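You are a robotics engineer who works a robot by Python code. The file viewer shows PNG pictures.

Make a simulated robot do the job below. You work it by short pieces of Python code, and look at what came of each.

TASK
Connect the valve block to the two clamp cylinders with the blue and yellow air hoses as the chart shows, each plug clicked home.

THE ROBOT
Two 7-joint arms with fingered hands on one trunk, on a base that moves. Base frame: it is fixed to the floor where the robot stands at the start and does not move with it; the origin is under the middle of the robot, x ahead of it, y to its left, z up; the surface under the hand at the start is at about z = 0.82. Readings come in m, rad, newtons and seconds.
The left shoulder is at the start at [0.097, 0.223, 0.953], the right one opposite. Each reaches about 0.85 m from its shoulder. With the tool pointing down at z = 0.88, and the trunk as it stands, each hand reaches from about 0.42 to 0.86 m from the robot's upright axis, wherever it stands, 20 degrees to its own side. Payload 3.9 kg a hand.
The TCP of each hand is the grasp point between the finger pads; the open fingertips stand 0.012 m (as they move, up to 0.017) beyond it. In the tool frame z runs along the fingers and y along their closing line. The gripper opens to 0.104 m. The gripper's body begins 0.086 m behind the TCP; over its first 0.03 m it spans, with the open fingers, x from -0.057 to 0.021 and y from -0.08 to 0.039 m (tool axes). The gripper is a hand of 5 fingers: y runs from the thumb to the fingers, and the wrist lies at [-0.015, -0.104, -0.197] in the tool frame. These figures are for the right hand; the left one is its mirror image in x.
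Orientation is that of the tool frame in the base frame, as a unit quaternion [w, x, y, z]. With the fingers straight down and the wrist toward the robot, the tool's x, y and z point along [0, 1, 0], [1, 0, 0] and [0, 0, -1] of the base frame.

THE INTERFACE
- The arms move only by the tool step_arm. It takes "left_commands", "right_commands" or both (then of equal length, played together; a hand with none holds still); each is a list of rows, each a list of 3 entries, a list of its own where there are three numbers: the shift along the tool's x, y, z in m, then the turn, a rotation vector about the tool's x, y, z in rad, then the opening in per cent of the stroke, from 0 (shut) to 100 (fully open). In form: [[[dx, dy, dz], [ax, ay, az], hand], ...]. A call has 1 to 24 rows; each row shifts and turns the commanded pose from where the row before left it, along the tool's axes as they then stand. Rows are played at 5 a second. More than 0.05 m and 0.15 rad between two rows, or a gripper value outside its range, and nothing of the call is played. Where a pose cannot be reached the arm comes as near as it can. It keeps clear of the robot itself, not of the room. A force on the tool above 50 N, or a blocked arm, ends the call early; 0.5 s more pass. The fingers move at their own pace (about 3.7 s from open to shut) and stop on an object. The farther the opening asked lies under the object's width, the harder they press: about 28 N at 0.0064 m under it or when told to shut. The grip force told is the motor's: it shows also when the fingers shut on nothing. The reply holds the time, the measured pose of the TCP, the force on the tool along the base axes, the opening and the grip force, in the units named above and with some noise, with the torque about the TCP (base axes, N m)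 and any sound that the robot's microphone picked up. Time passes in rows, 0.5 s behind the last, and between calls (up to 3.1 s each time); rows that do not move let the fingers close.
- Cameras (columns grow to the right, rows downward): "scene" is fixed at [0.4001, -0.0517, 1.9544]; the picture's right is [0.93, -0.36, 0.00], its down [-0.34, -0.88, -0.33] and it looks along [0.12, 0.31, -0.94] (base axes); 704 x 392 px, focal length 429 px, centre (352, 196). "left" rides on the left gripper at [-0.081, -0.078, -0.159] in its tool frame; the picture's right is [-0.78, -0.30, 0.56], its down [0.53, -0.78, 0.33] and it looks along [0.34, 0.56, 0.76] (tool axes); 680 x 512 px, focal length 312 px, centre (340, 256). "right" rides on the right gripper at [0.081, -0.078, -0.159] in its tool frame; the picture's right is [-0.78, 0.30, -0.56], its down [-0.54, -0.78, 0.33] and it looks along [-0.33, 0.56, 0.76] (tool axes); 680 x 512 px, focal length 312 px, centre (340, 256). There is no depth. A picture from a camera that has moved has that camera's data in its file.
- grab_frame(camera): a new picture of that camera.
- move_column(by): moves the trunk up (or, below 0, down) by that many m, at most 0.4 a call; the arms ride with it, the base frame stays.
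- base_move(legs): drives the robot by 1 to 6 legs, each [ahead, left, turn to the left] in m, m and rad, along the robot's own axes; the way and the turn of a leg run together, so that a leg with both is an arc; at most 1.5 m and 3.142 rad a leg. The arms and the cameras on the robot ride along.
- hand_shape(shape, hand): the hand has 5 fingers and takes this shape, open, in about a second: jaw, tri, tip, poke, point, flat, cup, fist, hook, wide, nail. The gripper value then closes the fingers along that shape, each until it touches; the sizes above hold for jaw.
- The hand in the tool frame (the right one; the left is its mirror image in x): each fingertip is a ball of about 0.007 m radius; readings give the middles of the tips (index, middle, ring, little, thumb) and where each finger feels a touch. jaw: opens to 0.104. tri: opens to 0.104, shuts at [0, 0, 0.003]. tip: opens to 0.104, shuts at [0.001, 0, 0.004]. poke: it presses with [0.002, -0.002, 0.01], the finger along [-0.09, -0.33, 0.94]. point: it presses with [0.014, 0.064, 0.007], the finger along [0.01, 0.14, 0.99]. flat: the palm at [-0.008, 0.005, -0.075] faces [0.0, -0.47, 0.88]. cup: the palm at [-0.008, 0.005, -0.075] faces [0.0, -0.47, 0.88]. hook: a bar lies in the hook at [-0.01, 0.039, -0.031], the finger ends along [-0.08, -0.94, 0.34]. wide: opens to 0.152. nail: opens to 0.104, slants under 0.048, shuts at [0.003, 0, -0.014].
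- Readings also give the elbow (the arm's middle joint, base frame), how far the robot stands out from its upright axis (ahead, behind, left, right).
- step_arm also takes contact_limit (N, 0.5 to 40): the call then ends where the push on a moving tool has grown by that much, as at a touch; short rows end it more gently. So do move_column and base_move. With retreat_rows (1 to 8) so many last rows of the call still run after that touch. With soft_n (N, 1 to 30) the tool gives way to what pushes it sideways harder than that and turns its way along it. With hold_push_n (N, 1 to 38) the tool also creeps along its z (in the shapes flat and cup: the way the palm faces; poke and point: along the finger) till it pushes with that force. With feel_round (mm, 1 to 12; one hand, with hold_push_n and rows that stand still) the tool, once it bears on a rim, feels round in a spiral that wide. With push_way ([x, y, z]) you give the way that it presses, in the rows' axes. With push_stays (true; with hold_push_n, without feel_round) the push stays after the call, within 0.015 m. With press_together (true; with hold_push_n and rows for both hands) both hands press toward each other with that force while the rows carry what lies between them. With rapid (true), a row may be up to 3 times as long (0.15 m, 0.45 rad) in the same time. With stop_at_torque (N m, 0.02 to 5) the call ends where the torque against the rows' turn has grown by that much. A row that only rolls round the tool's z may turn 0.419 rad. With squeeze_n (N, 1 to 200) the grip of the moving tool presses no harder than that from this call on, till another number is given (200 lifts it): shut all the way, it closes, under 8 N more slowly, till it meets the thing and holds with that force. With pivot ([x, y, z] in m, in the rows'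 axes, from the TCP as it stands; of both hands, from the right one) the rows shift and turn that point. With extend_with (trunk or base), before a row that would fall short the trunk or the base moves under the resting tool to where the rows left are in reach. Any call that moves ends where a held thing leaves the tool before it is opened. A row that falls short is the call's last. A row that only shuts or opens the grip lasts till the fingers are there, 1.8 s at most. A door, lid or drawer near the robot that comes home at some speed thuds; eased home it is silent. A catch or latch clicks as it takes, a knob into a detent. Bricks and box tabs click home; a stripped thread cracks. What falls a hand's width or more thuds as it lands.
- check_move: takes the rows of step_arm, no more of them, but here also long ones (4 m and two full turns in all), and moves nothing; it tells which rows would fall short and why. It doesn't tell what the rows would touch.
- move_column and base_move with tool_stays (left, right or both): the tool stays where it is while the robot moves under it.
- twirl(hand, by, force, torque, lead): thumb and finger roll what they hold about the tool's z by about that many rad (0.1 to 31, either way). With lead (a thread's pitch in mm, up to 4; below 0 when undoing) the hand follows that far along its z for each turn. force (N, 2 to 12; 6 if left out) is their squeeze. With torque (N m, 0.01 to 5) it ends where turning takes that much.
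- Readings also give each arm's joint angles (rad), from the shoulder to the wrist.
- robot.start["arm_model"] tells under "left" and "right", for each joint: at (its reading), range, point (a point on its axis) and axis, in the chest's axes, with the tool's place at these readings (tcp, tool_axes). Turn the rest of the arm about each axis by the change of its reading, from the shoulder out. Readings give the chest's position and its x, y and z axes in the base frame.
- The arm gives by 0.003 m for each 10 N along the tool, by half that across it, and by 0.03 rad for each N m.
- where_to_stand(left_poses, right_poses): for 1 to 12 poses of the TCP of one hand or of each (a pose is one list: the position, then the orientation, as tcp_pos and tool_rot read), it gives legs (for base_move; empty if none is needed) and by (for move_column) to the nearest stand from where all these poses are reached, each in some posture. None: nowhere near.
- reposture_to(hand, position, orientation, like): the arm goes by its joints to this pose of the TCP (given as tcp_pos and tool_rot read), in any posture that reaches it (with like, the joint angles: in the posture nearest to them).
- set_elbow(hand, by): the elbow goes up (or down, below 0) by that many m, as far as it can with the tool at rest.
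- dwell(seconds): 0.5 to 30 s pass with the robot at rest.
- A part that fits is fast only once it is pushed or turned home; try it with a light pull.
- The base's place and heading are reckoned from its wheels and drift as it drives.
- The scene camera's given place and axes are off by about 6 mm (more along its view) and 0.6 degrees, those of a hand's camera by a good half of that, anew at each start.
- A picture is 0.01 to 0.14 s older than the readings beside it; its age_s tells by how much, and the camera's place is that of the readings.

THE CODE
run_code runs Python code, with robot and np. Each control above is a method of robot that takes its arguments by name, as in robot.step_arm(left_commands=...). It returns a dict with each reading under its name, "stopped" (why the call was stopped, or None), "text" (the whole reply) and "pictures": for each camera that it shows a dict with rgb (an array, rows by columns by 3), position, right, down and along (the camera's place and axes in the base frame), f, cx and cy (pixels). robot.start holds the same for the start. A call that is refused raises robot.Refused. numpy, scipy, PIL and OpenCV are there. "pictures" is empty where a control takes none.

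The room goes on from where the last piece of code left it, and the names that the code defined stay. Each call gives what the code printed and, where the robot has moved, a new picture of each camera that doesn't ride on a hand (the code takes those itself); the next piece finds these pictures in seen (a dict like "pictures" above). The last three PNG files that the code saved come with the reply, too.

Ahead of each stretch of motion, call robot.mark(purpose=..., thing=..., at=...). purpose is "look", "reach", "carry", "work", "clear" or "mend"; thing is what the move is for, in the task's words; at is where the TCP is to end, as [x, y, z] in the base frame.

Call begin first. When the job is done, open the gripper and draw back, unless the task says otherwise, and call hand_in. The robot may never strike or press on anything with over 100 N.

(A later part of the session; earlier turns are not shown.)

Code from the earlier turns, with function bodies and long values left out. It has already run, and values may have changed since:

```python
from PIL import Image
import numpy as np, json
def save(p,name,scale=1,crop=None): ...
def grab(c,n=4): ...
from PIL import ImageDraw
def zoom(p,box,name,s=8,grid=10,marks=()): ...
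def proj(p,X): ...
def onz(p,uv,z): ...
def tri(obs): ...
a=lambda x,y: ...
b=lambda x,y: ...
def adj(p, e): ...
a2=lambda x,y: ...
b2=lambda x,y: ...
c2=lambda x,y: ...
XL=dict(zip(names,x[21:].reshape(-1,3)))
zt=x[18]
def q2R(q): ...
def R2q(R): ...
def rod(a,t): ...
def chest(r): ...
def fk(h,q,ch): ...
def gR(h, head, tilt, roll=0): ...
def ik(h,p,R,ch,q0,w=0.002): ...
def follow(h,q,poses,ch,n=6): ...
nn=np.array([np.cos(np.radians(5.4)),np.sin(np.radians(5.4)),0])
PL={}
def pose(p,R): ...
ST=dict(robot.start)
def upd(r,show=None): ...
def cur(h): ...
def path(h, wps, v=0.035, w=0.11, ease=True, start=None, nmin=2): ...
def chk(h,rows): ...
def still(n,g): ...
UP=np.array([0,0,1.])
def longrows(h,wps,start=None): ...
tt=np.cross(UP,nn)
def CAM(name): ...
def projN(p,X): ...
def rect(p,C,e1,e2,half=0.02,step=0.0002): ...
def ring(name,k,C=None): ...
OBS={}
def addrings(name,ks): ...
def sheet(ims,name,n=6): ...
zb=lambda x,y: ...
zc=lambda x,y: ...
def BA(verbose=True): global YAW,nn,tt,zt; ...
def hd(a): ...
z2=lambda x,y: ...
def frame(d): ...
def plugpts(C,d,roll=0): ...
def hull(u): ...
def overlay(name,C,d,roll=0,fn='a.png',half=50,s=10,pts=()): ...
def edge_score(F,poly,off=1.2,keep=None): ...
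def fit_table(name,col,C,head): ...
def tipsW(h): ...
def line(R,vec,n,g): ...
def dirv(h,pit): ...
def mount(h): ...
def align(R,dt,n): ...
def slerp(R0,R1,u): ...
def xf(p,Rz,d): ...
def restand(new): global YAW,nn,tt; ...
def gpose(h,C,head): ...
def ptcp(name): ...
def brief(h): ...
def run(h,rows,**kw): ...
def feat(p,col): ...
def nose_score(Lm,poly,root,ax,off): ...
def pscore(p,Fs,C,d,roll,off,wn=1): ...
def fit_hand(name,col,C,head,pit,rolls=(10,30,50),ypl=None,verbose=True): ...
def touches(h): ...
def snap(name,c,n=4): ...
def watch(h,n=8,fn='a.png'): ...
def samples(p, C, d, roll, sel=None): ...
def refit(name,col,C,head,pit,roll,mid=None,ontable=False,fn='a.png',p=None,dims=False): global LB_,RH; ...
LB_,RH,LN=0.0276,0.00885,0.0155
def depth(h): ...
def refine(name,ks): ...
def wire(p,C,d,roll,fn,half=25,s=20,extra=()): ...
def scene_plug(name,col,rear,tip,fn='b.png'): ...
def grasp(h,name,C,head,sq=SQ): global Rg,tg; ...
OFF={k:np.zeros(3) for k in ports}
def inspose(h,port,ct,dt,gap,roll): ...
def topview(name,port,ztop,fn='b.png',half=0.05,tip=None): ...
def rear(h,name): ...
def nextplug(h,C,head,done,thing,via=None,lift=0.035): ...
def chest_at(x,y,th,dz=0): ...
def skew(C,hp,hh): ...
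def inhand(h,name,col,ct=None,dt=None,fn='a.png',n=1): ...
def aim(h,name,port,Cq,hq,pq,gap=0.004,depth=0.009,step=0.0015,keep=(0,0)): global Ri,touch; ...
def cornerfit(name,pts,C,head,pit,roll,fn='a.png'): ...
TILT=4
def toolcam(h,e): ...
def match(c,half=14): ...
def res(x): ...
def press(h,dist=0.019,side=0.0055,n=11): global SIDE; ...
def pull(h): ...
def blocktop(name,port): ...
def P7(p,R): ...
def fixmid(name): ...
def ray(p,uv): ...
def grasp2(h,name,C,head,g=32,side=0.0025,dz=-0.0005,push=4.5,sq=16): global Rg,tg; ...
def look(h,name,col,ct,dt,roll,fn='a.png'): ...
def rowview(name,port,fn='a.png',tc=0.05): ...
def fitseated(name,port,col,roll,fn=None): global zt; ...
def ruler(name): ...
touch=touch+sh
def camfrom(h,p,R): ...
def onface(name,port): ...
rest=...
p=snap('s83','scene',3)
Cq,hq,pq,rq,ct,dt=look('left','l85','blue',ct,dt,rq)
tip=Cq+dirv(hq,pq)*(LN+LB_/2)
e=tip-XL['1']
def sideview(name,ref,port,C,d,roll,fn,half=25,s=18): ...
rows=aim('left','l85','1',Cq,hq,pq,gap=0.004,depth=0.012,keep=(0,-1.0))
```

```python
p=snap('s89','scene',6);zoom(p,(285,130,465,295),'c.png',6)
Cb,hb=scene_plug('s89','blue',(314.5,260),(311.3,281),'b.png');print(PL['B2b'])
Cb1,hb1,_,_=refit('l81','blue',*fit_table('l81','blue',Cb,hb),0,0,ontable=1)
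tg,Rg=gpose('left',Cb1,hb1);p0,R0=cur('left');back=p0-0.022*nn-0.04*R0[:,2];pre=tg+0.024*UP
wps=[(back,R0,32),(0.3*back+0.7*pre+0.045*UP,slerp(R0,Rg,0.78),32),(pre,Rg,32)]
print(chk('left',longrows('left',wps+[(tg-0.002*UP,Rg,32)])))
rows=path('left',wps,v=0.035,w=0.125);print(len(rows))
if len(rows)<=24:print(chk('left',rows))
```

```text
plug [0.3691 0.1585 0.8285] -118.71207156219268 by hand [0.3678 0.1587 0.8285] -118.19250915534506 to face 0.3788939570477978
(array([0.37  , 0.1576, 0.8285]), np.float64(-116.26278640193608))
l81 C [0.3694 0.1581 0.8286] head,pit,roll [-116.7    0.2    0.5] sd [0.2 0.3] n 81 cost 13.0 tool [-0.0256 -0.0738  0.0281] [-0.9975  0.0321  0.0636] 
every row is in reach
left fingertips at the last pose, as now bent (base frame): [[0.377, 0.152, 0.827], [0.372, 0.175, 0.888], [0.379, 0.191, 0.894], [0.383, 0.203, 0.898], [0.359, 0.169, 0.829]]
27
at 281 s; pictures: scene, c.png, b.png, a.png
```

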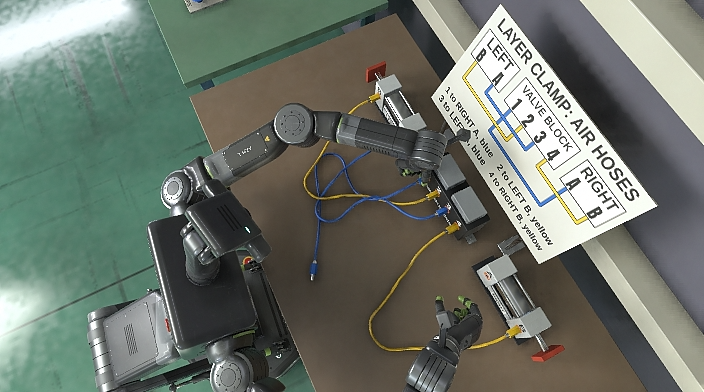

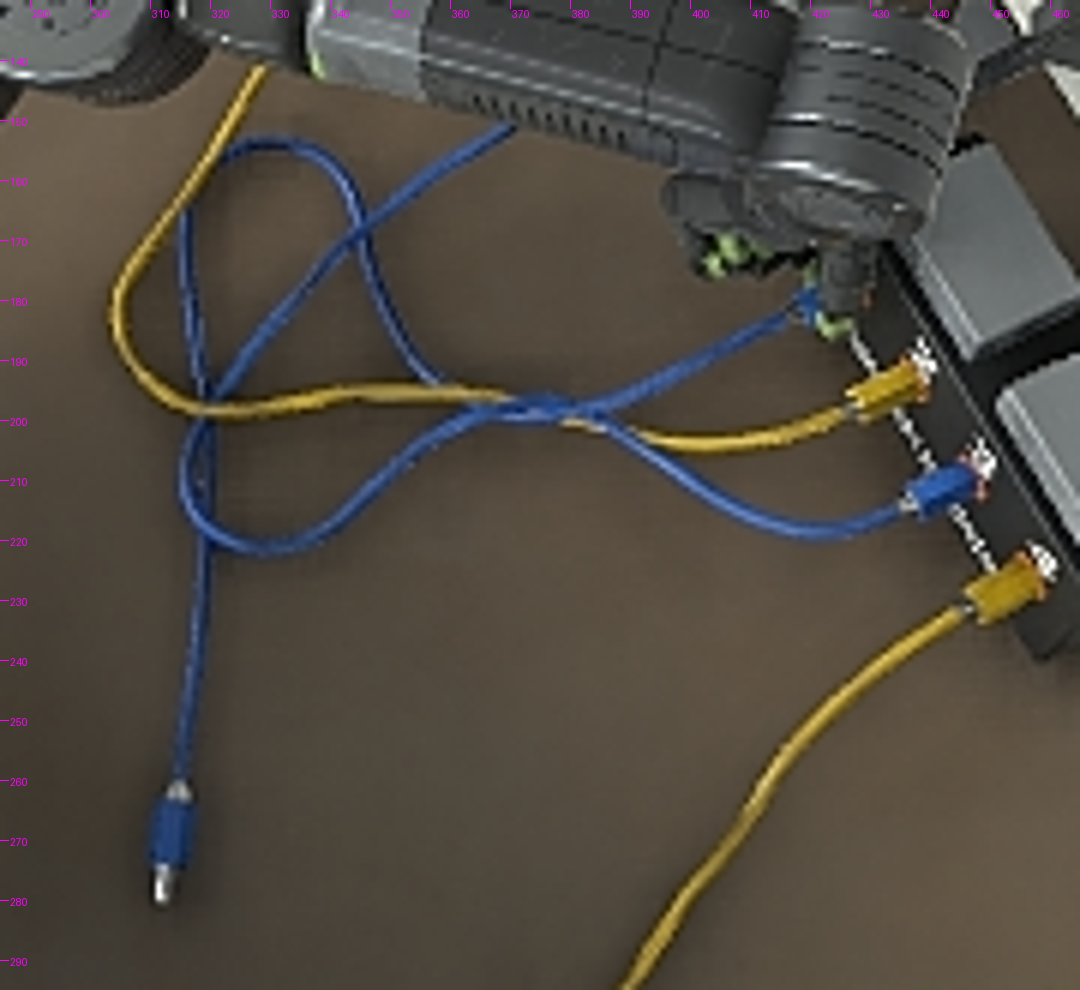

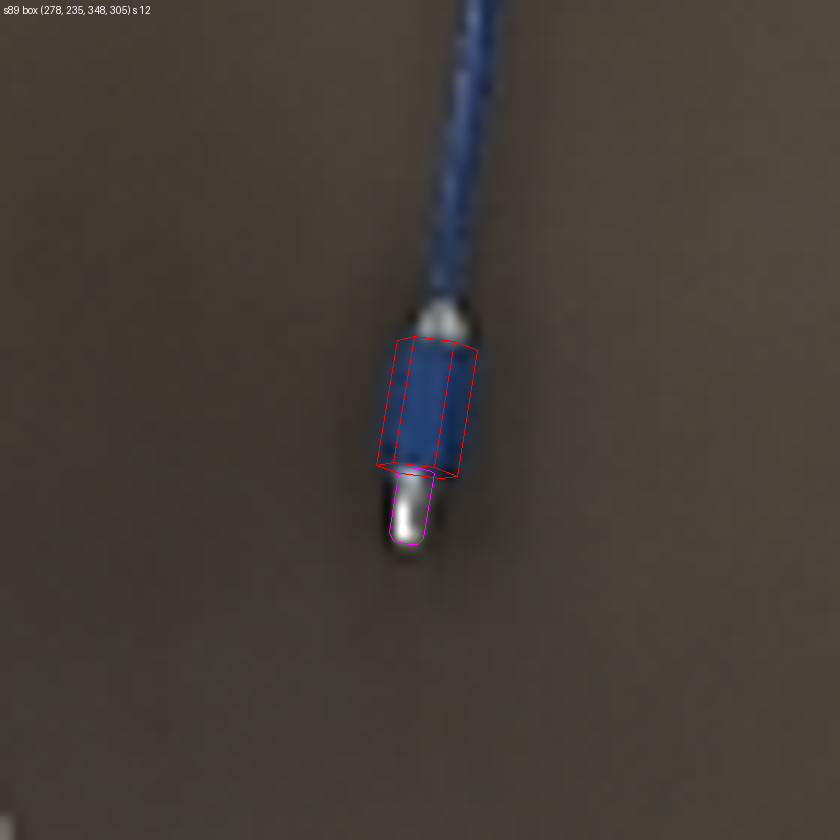

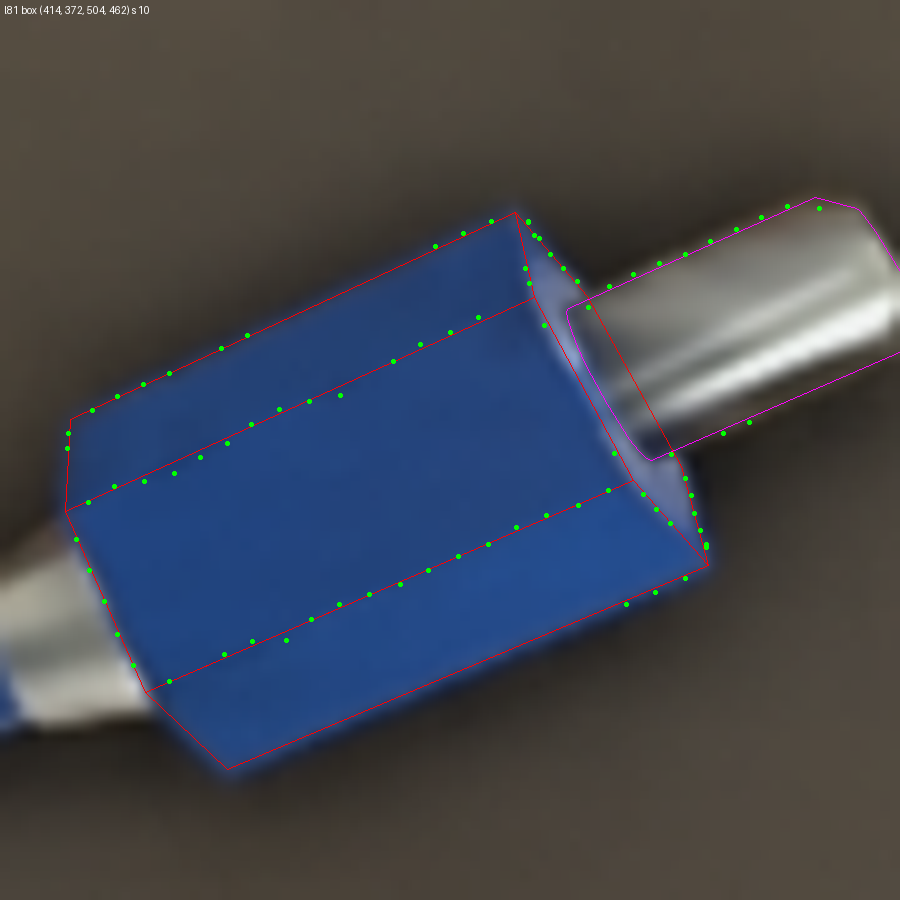

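```python
robot.mark(purpose='clear',thing='blue hose plug in valve port 1',at=back.tolist())
run('left',still(1,28))
run('left',rows[:4])
robot.mark(purpose='reach',thing='free plug of the second blue hose',at=tg.tolist())
c_=chk('left',rows[4:]);print(c_[:300])
if c_.startswith('every'):
    run('left',rows[4:])
    p=snap('l90','left',3);save(p,'b.png',1.4)
    C2,h2,p2,r2=refit('l90','blue',*fit_table('l90','blue',Cb1,hb1),0,0,ontable=1)
    p=snap('r90','right',4);save(p,'c.png',1.5)
```

```text
t 283.4 tcp_pos=[0.7216, 0.2688, 0.8807] force=[0.4, 0.4, 0.1] width=0.0296 grip_force=0.0 joint angles=[2.241, 0.086, -1.813, 0.806, 1.799, -1.766, 2.34]
  tips [[-0.0011, 0.0221, 0.0046], [0.0077, -0.0037, -0.0474], [0.0001, -0.0221, 0.0031]] ['left_mean force: [2.48, -0.1, 0.03]']
t 284.7 tcp_pos=[0.6839, 0.2838, 0.9174] force=[0.7, 1.0, -0.6] width=0.0318 grip_force=0.0 joint angles=[2.325, 0.216, -1.765, 1.045, 1.827, -1.822, 2.443]
  tips [[-0.0003, 0.0243, 0.0043], [0.0095, -0.0024, -0.0465], [0.0004, -0.0238, 0.003]] []
every row is in reach
left fingertips at the last pose, as now bent (base frame): [[0.391, 0.151, 0.852], [0.373, 0.175, 0.902], [0.377, 0.191, 0.909], [0.381, 0.203, 0.916], [0.348, 0.173, 0.853]]
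t 289.7 tcp_pos=[0.3705, 0.1629, 0.8548] force=[0.3, -0.7, -0.4] width=0.0319 grip_force=0.0 joint angles=[2.407, 0.293, -1.525, 2.428, 1.393, -1.342, 1.791]
  tips [[-0.0003, 0.0243, 0.0043], [0.0095, -0.0024, -0.0465], [0.0004, -0.0238, 0.003]] []
l90 C [0.3692 0.1595 0.8285] head,pit,roll [-117.8   -0.1    0.6] sd [0.4 0.3] n 70 cost 9.7 tool [-0.002   0.0003  0.0264] [-0.9974 -0.0159  0.0707]
at 290 s; pictures: scene, b.png, a.png, c.png
```

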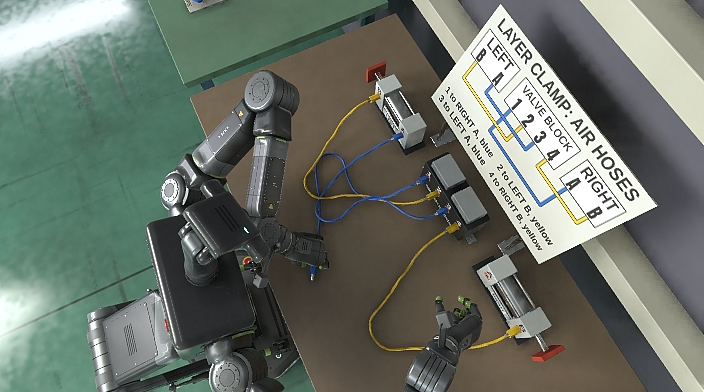

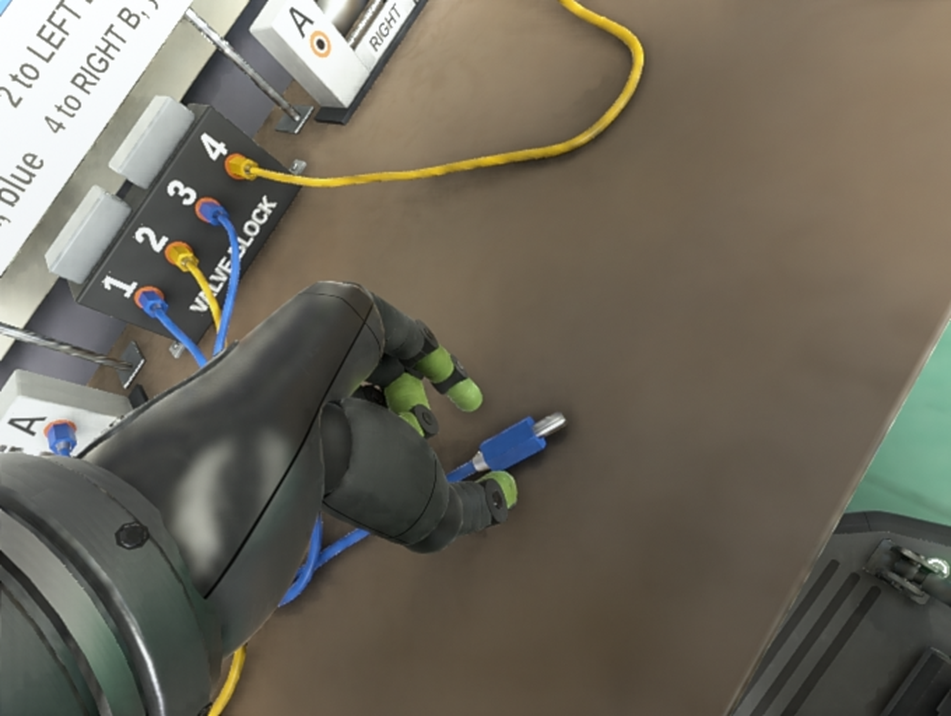

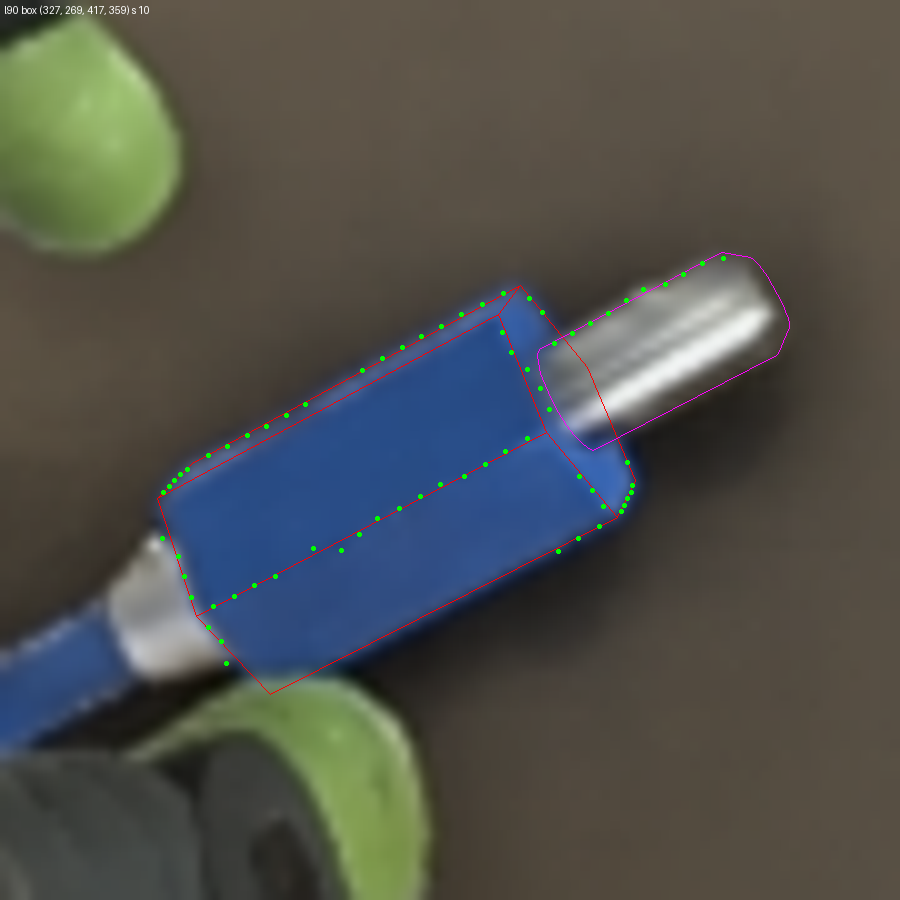

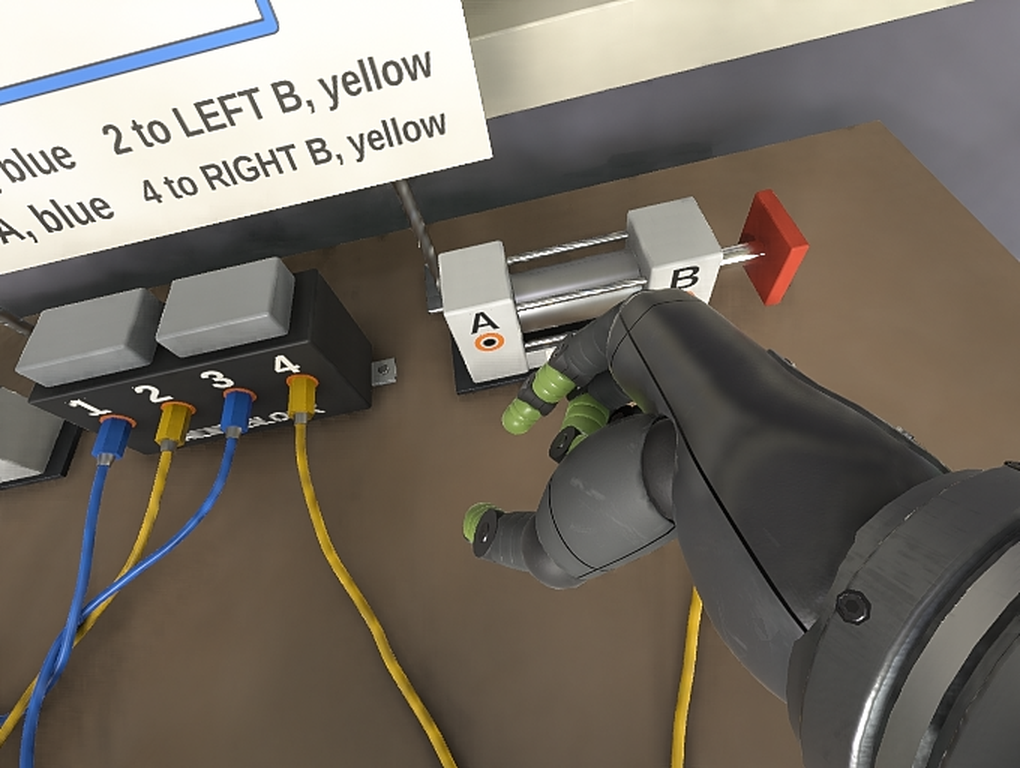

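```python
grasp2('left','l90',C2,h2,side=0.001,dz=0.0003)
p=snap('l91','left',2);zoom(p,(290,250,410,360),'a.png',8);print(ptcp('l91')[0],tg)
qL=np.array(ST['left_joint angles'])
ct=np.array([-0.004,-0.0012,0.003]);dt=np.array([-.9984,0.02,.052])
for stand in [(0.06,0.0,0),(0.06,-0.02,0),(0.063,-0.05,0),(0.06,0.0,-4),(0.065,-0.08,0)]:
    ch=chest_at(*stand);print('--',stand)
    for rl in (-30,-38):
        follow('left',qL,[('mid',(0.55,-0.0,0.9),gR('left',-50,TILT,-10)),('RA pre',*inspose('left','RA',ct,dt,0.018,rl)),('RA in',*inspose('left','RA',ct,dt,-0.032,rl))][1:],ch,n=12)
```

```text
t 291.3 tcp_pos=[0.3731, 0.1619, 0.8332] force=[-0.3, -0.8, 0.3] width=0.0319 grip_force=0.1 joint angles=[2.358, 0.283, -1.583, 2.452, 1.29, -1.332, 1.813]
  tips [[-0.0003, 0.0243, 0.0043], [0.0095, -0.0024, -0.0465], [0.0004, -0.0238, 0.003]] []
t 294.3 tcp_pos=[0.3722, 0.1613, 0.8317] force=[0.9, 1.2, 2.8] width=0.0139 grip_force=15.4 joint angles=[2.354, 0.279, -1.587, 2.452, 1.285, -1.332, 1.82]
  tips [[-0.0012, 0.0119, 0.0033], [0.009, -0.0033, -0.0555], [0.0, -0.0144, 0.0032]] ['left_mean force: [0.6, -0.03, 3.82]', 'left_touch: [[-0.0025, 0.0083, 0.002], -, -, -, [-0.0008, -0.0105, 0.0053]]']
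[0.3733 0.1613 0.8315] [0.3736 0.1625 0.8318]
-- (0.06, 0.0, 0)
RA pre [ 2.2  -0.07 -1.72  0.73  1.79 -1.76  2.46] err 0.0000 0.000 elb [0.47 0.18 1.06] wr [ 0.69 -0.02  1.1 ]
RA in [ 2.11 -0.32 -1.31  0.13  1.28 -1.81  2.11] err 0.0088 0.022 elb [0.45 0.1  1.03] wr [ 0.72 -0.01  1.1 ]
RA pre [ 2.18  0.05 -1.67  0.88  1.83 -1.66  2.51] err 0.0000 0.000 elb [0.47 0.22 1.05] wr [0.68 0.01 1.1 ]
RA in [ 2.1  -0.22 -1.42  0.24  1.51 -1.75  2.15] err 0.0003 0.001 elb [0.46 0.13 1.03] wr [0.73 0.01 1.1 ]
-- (0.06, -0.02, 0)
RA pre [ 2.22 -0.   -1.74  0.81  1.81 -1.74  2.47] err 0.0000 0.000 elb [0.47 0.18 1.06] wr [ 0.69 -0.02  1.1 ]
RA in [ 2.11 -0.29 -1.35  0.14  1.31 -1.81  2.08] err 0.0042 0.011 elb [0.46 0.09 1.03] wr [ 0.73 -0.01  1.1 ]
RA pre [ 2.19  0.11 -1.68  0.94  1.83 -1.65  2.51] err 0.0000 0.000 elb [0.47 0.22 1.06] wr [0.68 0.01 1.1 ]
RA in [ 2.11 -0.1  -1.53  0.43  1.64 -1.73  2.22] err 0.0001 0.000 elb [0.47 0.15 1.03] wr [0.73 0.01 1.1 ]
-- (0.063, -0.05, 0)
RA pre [ 2.24  0.09 -1.77  0.93  1.83 -1.72  2.48] err 0.0000 0.000 elb [0.47 0.18 1.07] wr [ 0.69 -0.02  1.1 ]
RA in [ 2.13 -0.12 -1.6   0.4   1.59 -1.8   2.18] err 0.0001 0.000 elb [0.47 0.12 1.04] wr [ 0.74 -0.02  1.1 ]
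RA pre [ 2.21  0.2  -1.7   1.03  1.85 -1.64  2.51] err 0.0000 0.000 elb [0.47 0.22 1.06] wr [0.68 0.01 1.1 ]
RA in [ 2.13  0.03 -1.6   0.61  1.72 -1.71  2.27] err 0.0000 0.000 elb [0.48 0.16 1.04] wr [0.73 0.01 1.1 ]
-- (0.06, 0.0, -4)
RA pre [ 2.23  0.07 -1.77  0.89  1.84 -1.73  2.54] err 0.0000 0.000 elb [0.48 0.2  1.07] wr [ 0.69 -0.02  1.1 ]
RA in [ 2.12 -0.16 -1.55  0.32  1.53 -1.82  2.21] err 0.0001 0.000 elb [0.48 0.12 1.03] wr [ 0.74 -0.02  1.1 ]
RA pre [ 2.21  0.18 -1.7   1.01  1.85 -1.64  2.58] err 0.0000 0.000 elb [0.48 0.23 1.06] wr [0.68 0.01 1.1 ]
RA in [ 2.13  0.02 -1.6   0.59  1.71 -1.71  2.33] err 0.0000 0.000 elb [0.49 0.18 1.04] wr [0.73 0.01 1.1 ]
-- (0.065, -0.08, 0)
RA pre [ 2.25  0.18 -1.78  1.02  1.84 -1.71  2.47] err 0.0000 0.000 elb [0.47 0.18 1.07] wr [ 0.69 -0.02  1.1 ]
RA in [ 2.16  0.01 -1.68  0.58  1.68 -1.78  2.22] err 0.0000 0.000 elb [0.48 0.13 1.05] wr [ 0.74 -0.02  1.1 ]
RA pre [ 2.22  0.28 -1.71  1.1   1.85 -1.63  2.49] err 0.0000 0.000 elb [0.46 0.21 1.06] wr [0.68 0.01 1.1 ]
RA in [ 2.15  0.13 -1.64  0.72  1.75 -1.7   2.27] err 0.0000 0.000 elb [0.48 0.17 1.04] wr [0.73 0.01 1.1 ]
at 294 s; pictures: scene, a.png
```

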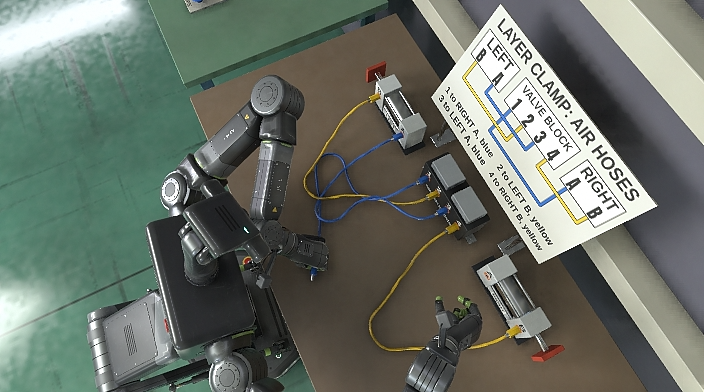

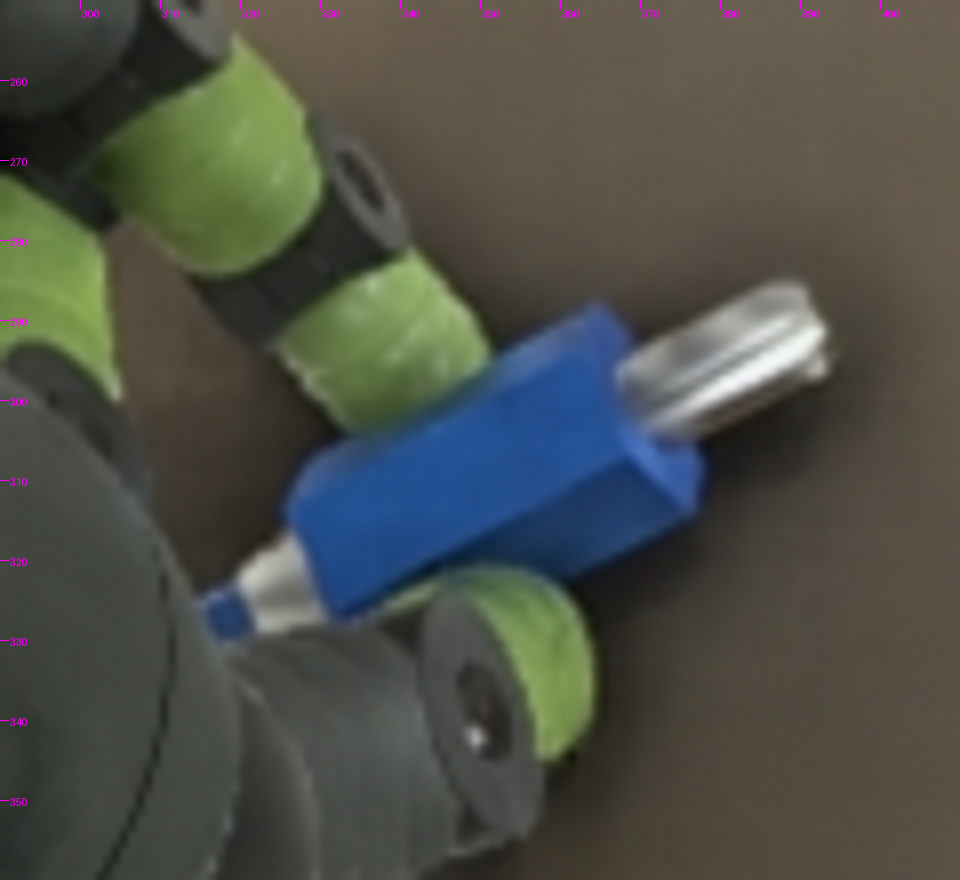

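```python
print('table far right corner',onz(CAM('r90'),(878/1.5,122/1.5),zt),onz(CAM('r90'),(1019/1.5,265/1.5),zt))
for z_ in(0.15,0.25,0.35):print('base corner',onz(CAM('l90'),(850/1.4,515/1.4),z_))
t,R=ptcp('l91');pp,Rp=inspose('left','RA',ct,dt,0.0,-36)
robot.mark(purpose='carry',thing='blue hose plug to RIGHT A',at=pp.tolist())
rows=path('left',[(t+0.02*UP+[0.005,-0.003,0],gR('left',-113,TILT,0),0),((0.485,0.158,0.878),gR('left',-72,TILT,-4),0)],v=0.016,w=0.08,start=(t,R))
c_=chk('left',rows);print(len(rows),c_[:100])
if c_.startswith('every'):
    run('left',rows,squeeze_n=13)
    p=snap('l92','left',1);zoom(p,(290,250,410,360),'a.png',8);save(p,'b.png',1.4)
```

```text
table far right corner [ 1.02   -0.4286  0.8205] [ 0.8156 -0.4477  0.8205]
base corner [ 0.2129 -0.0013  0.15  ]
base corner [0.2191 0.0144 0.25  ]
base corner [0.2253 0.0301 0.35  ]
12 every row is in reach
left fingertips at the last pose, as now bent (base frame): [[0.497, 0.16, 0.8
t 297.2 tcp_pos=[0.487, 0.1577, 0.8781] force=[0.1, 1.1, -0.4] width=0.0147 grip_force=12.9 joint angles=[2.438, 0.148, -1.644, 1.965, 1.552, -1.613, 2.117]
  tips [[-0.0009, 0.0121, 0.003], [0.0089, -0.0015, -0.0593], [-0.0008, -0.0148, 0.0037]] ['left_touch: [[-0.0011, 0.008, 0.0018], -, -, -, [-0.0014, -0.0085, 0.0031]]']
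at 298 s; pictures: scene, a.png, b.png
```

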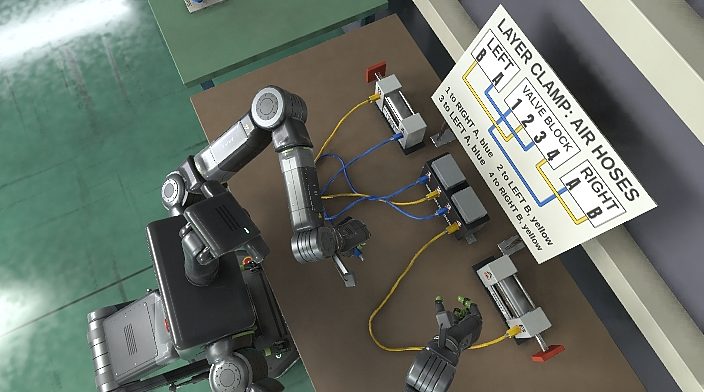

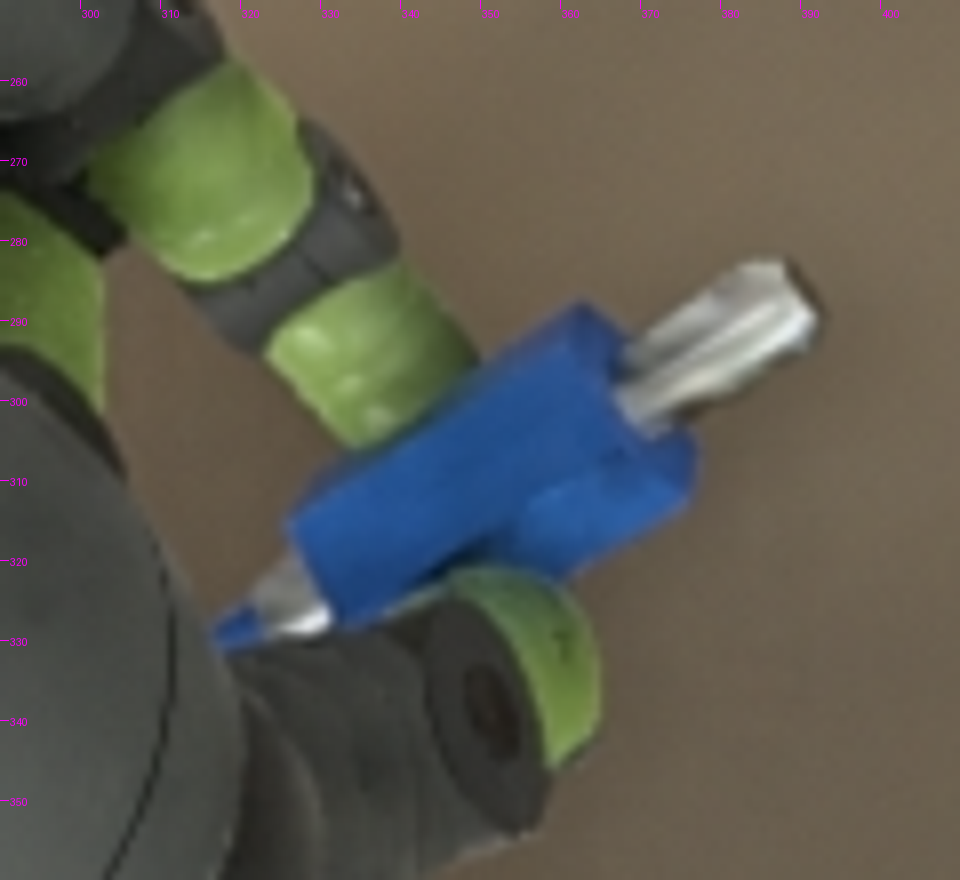

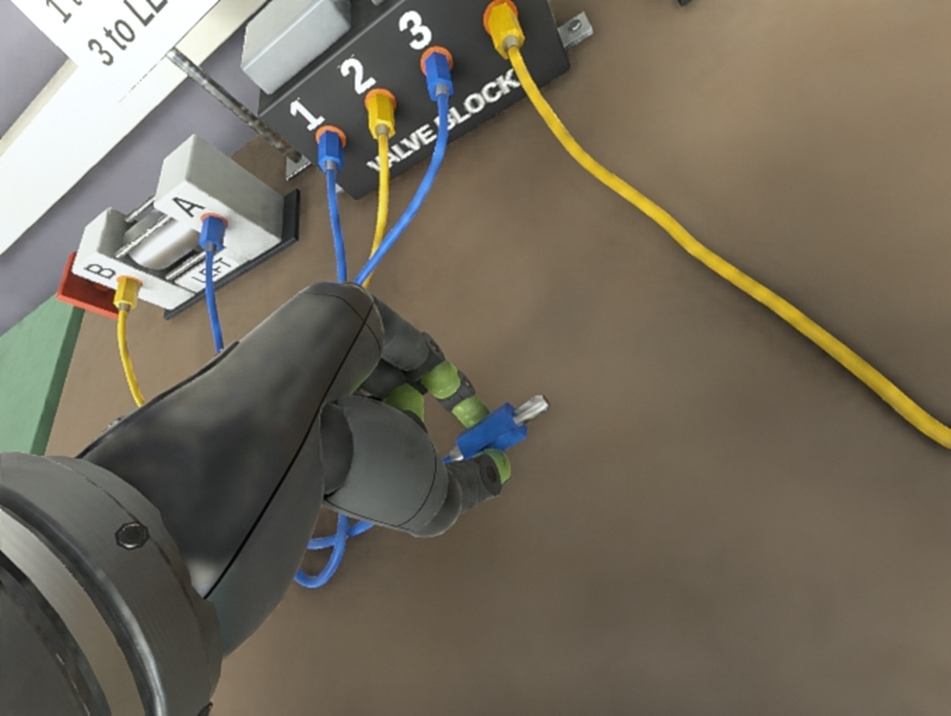

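```python
r=upd(robot.base_move(legs=[[0.015,-0.226,-0.065]],contact_limit=7));print(r['text'])
pr=snap('r93','right',4);pl=snap('l93','left',3);ps=snap('s93','scene',4);save(pr,'a.png',1.5);save(pl,'b.png',1.5);zoom(ps,(285,130,505,392),'c.png',4)
```

```text
time: 302.8
left_tcp_pos: [0.4902, -0.0954, 0.8768]
left_tool_rot: [0.007, 0.613, 0.789, -0.049]
left_force: [0.4, 0.8, -0.2]
left_ft_torque: [0.04, 0.01, 0.03]
left_width: 0.0143
left_grip_force: 13.4
left_shape: tip
left_fingertips: [[-0.0009, 0.0121, 0.003], [0.0089, -0.0015, -0.0593], [0.0256, -0.0037, -0.0654], [0.0374, -0.006, -0.0706], [-0.0008, -0.0148, 0.0037]]
left_touch: [[-0.0014, 0.0082, 0.0023], -, -, -, [0.0001, -0.0088, 0.0045]]
left_joint angles: [2.436, 0.148, -1.644, 1.963, 1.552, -1.613, 2.115]
left_elbow: [0.4428, 0.2087, 1.1263]
right_tcp_pos: [0.6243, -0.3094, 0.976]
right_tool_rot: [-0.253, 0.792, 0.489, 0.264]
right_force: [-0.9, 0.6, 0.4]
right_ft_torque: [0.04, 0.02, 0.0]
right_width: 0.0324
right_grip_force: 0.0
right_shape: tip
right_fingertips: [[0.0003, 0.0235, 0.0039], [-0.0094, -0.0044, -0.0472], [-0.0251, -0.0071, -0.0559], [-0.0361, -0.0076, -0.0618], [0.0004, -0.0251, 0.0033]]
right_joint angles: [2.128, 1.18, -1.321, 1.82, -1.543, 1.19, -1.791]
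right_elbow: [0.2612, -0.5506, 0.9966]
trunk travel left (down, up): [-0.095, 0.296]
robot x, y, heading: [0.0531, -0.0205, -0.057]
stands out: [0.63, 0.447, 0.31, 0.592]
chest position: [0.115, -0.0258, 0.9675]
chest axes: [[0.9502, -0.0544, -0.3067], [0.058, 0.9983, 0.0025], [0.3061, -0.0202, 0.9518]]
at 303 s; pictures: scene, a.png, b.png, c.png
```

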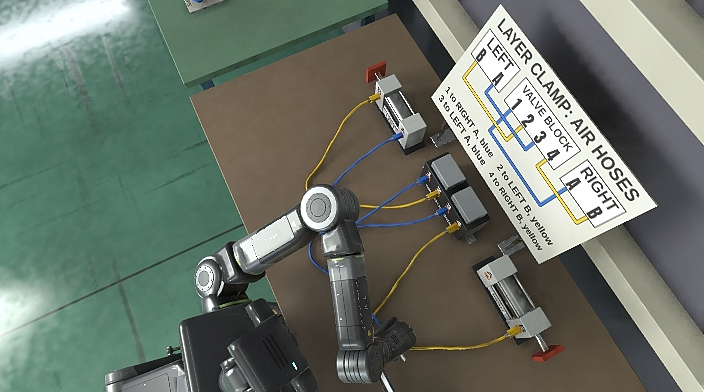

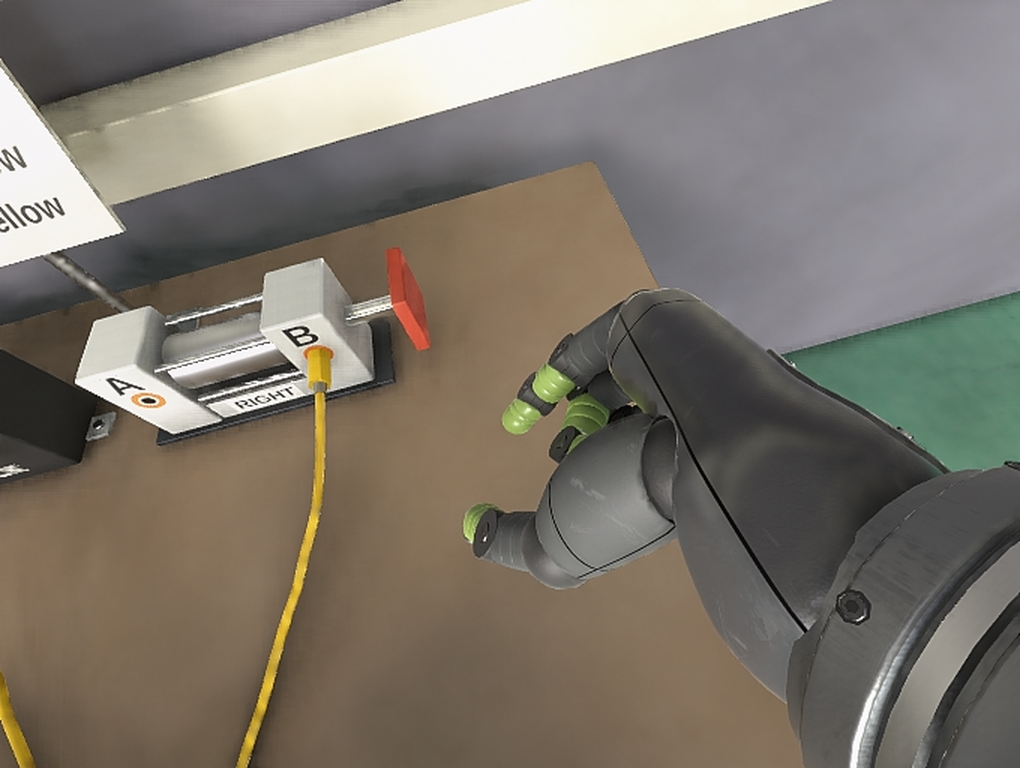

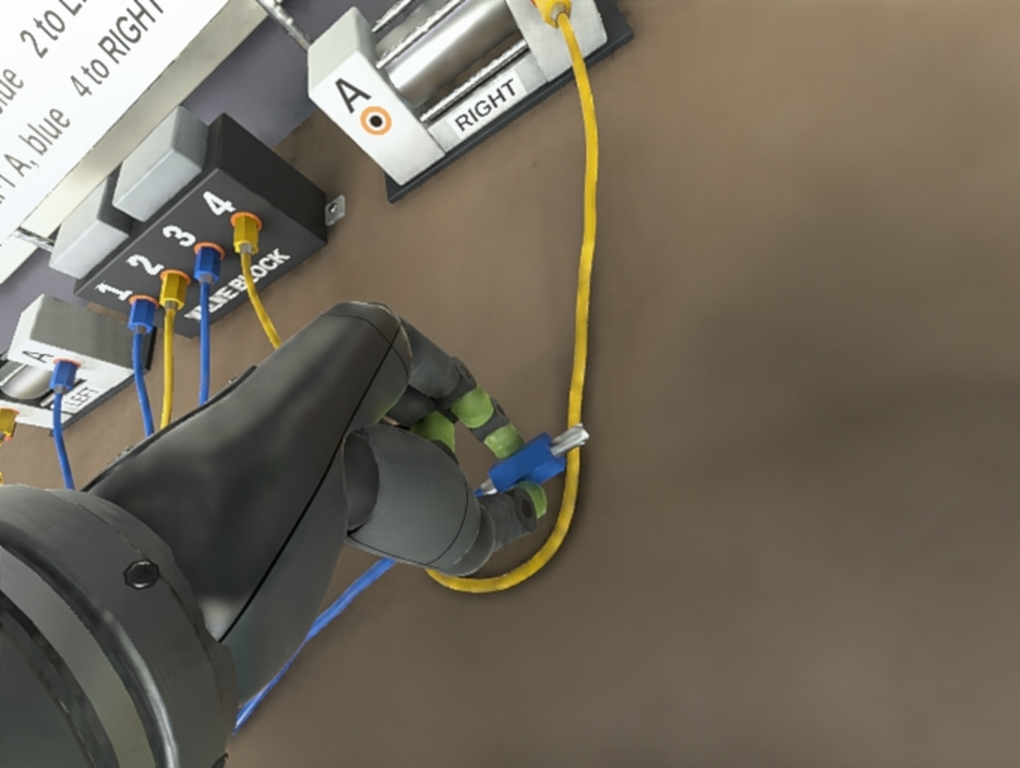

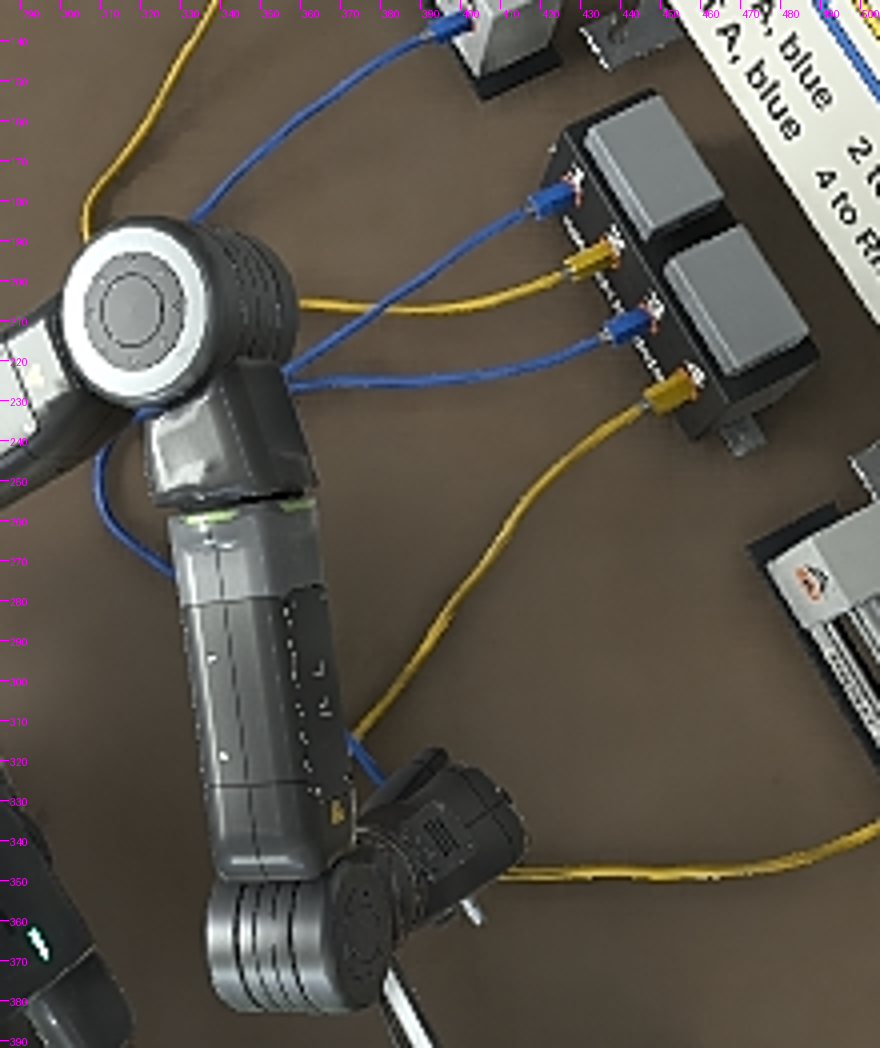

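```python
ims=addrings('r93',['RA'])+addrings('l93',['RA']);sheet(ims,'c.png',2)
Rz,d,dg=restand(['r93','l93']);onface('r93','RA');onface('l93','RA');print(XL['RA'],YAW)
OFF['RA']=0.0003*tt+0.0005*UP
ct=np.array([-0.004,-0.001,0.003]);dt=np.array([-.9984,0.03,.045])
pp,Rp=inspose('left','RA',ct,dt,0.017,-36);t,R=ptcp('l93')
wps=[((0.585,-0.07,0.889),gR('left',-28,TILT,-18),0),(pp-0.035*nn+0.003*UP-0.003*tt,slerp(R,Rp,0.93),0),(pp,Rp,0)]
rows=path('left',wps,v=0.02,w=0.095,start=(t,R));print(len(rows))
c_=chk('left',rows+line(Rp,0.046*nn,2,0));print(c_[:500])
if c_.startswith('every') and abs(dg)<0.8:
    run('left',rows,squeeze_n=12)
    Cq,hq,pq,rq,ct,dt=look('left','l94','blue',ct,dt,-36+13)
    tip=Cq+dirv(hq,pq)*(LN+LB_/2);e=tip-XL['RA'];print('tip',e@nn,e@tt,e[2])
    blocktop('l94','RA');topview('l94','RA',zt+.098,'b.png',half=.05,tip=tip);print((CAM('l94')['position']-XL['RA'])@tt)
```

```text
r93 RA [ 99.2399 267.1403] pred diff [-0.2183  2.9312]
l93 RA [250.8036  80.7593] pred diff [-2.2301  3.5939]
restand [-0.0037  0.0012  0.0007] 1.7357862259613916
r93 RA t -1.7 z -0.9 dir 1.19 -1.16
l93 RA t 1.3 z 0.3 dir 0.38 -0.5
[ 0.7633 -0.023   0.8791] 5.389940766335346
19
every row is in reach
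left fingertips at the last pose, as now bent (base frame): [[0.76, -0.012, 0.872], [0.744, 0.012, 0.93], [0.727, 0.012, 0.935], [0.715, 0.013, 0.94], [0.761, -0.033, 0.888]]
t 307.2 tcp_pos=[0.7129, -0.0239, 0.8814] force=[0.5, 0.3, -1.0] width=0.0126 grip_force=11.6 joint angles=[2.218, 0.202, -1.702, 1.023, 1.833, -1.667, 2.538]
  tips [[-0.0018, 0.0128, 0.0041], [0.0089, -0.0015, -0.0593], [-0.0011, -0.013, 0.0027]] ['left_touch: [[-0.0023, 0.0088, 0.0032], -, -, -, [-0.0013, -0.0082, 0.0039]]']
l94 C [ 0.7195 -0.0281  0.8786] head,pit,roll [  2.7   2.2 -26.7] sd [0.4 0.9] n 74 cost 10.6 tool [-0.0045  0.      0.0038] [-0.9985 -0.0318  0.0439] [27.6797  8.8322]
l94 C [ 0.7195 -0.0281  0.8786] head,pit,roll [  2.6   2.  -26.8] sd [0.4 0.9] n 74 cost 10.3 tool [-0.0045  0.      0.0038] [-0.9985 -0.0308  0.0459] [27.6503  8.8395]
tip -0.014809769149002547 -0.0024403975406072213 0.0004579182014390337
l94 centre n 1.1 depth 59.1 | centre t -0.0 width 48.0 cam h 0.14430520712639716
0.031408864081835464
at 307 s; pictures: scene, c.png, a.png, b.png
```

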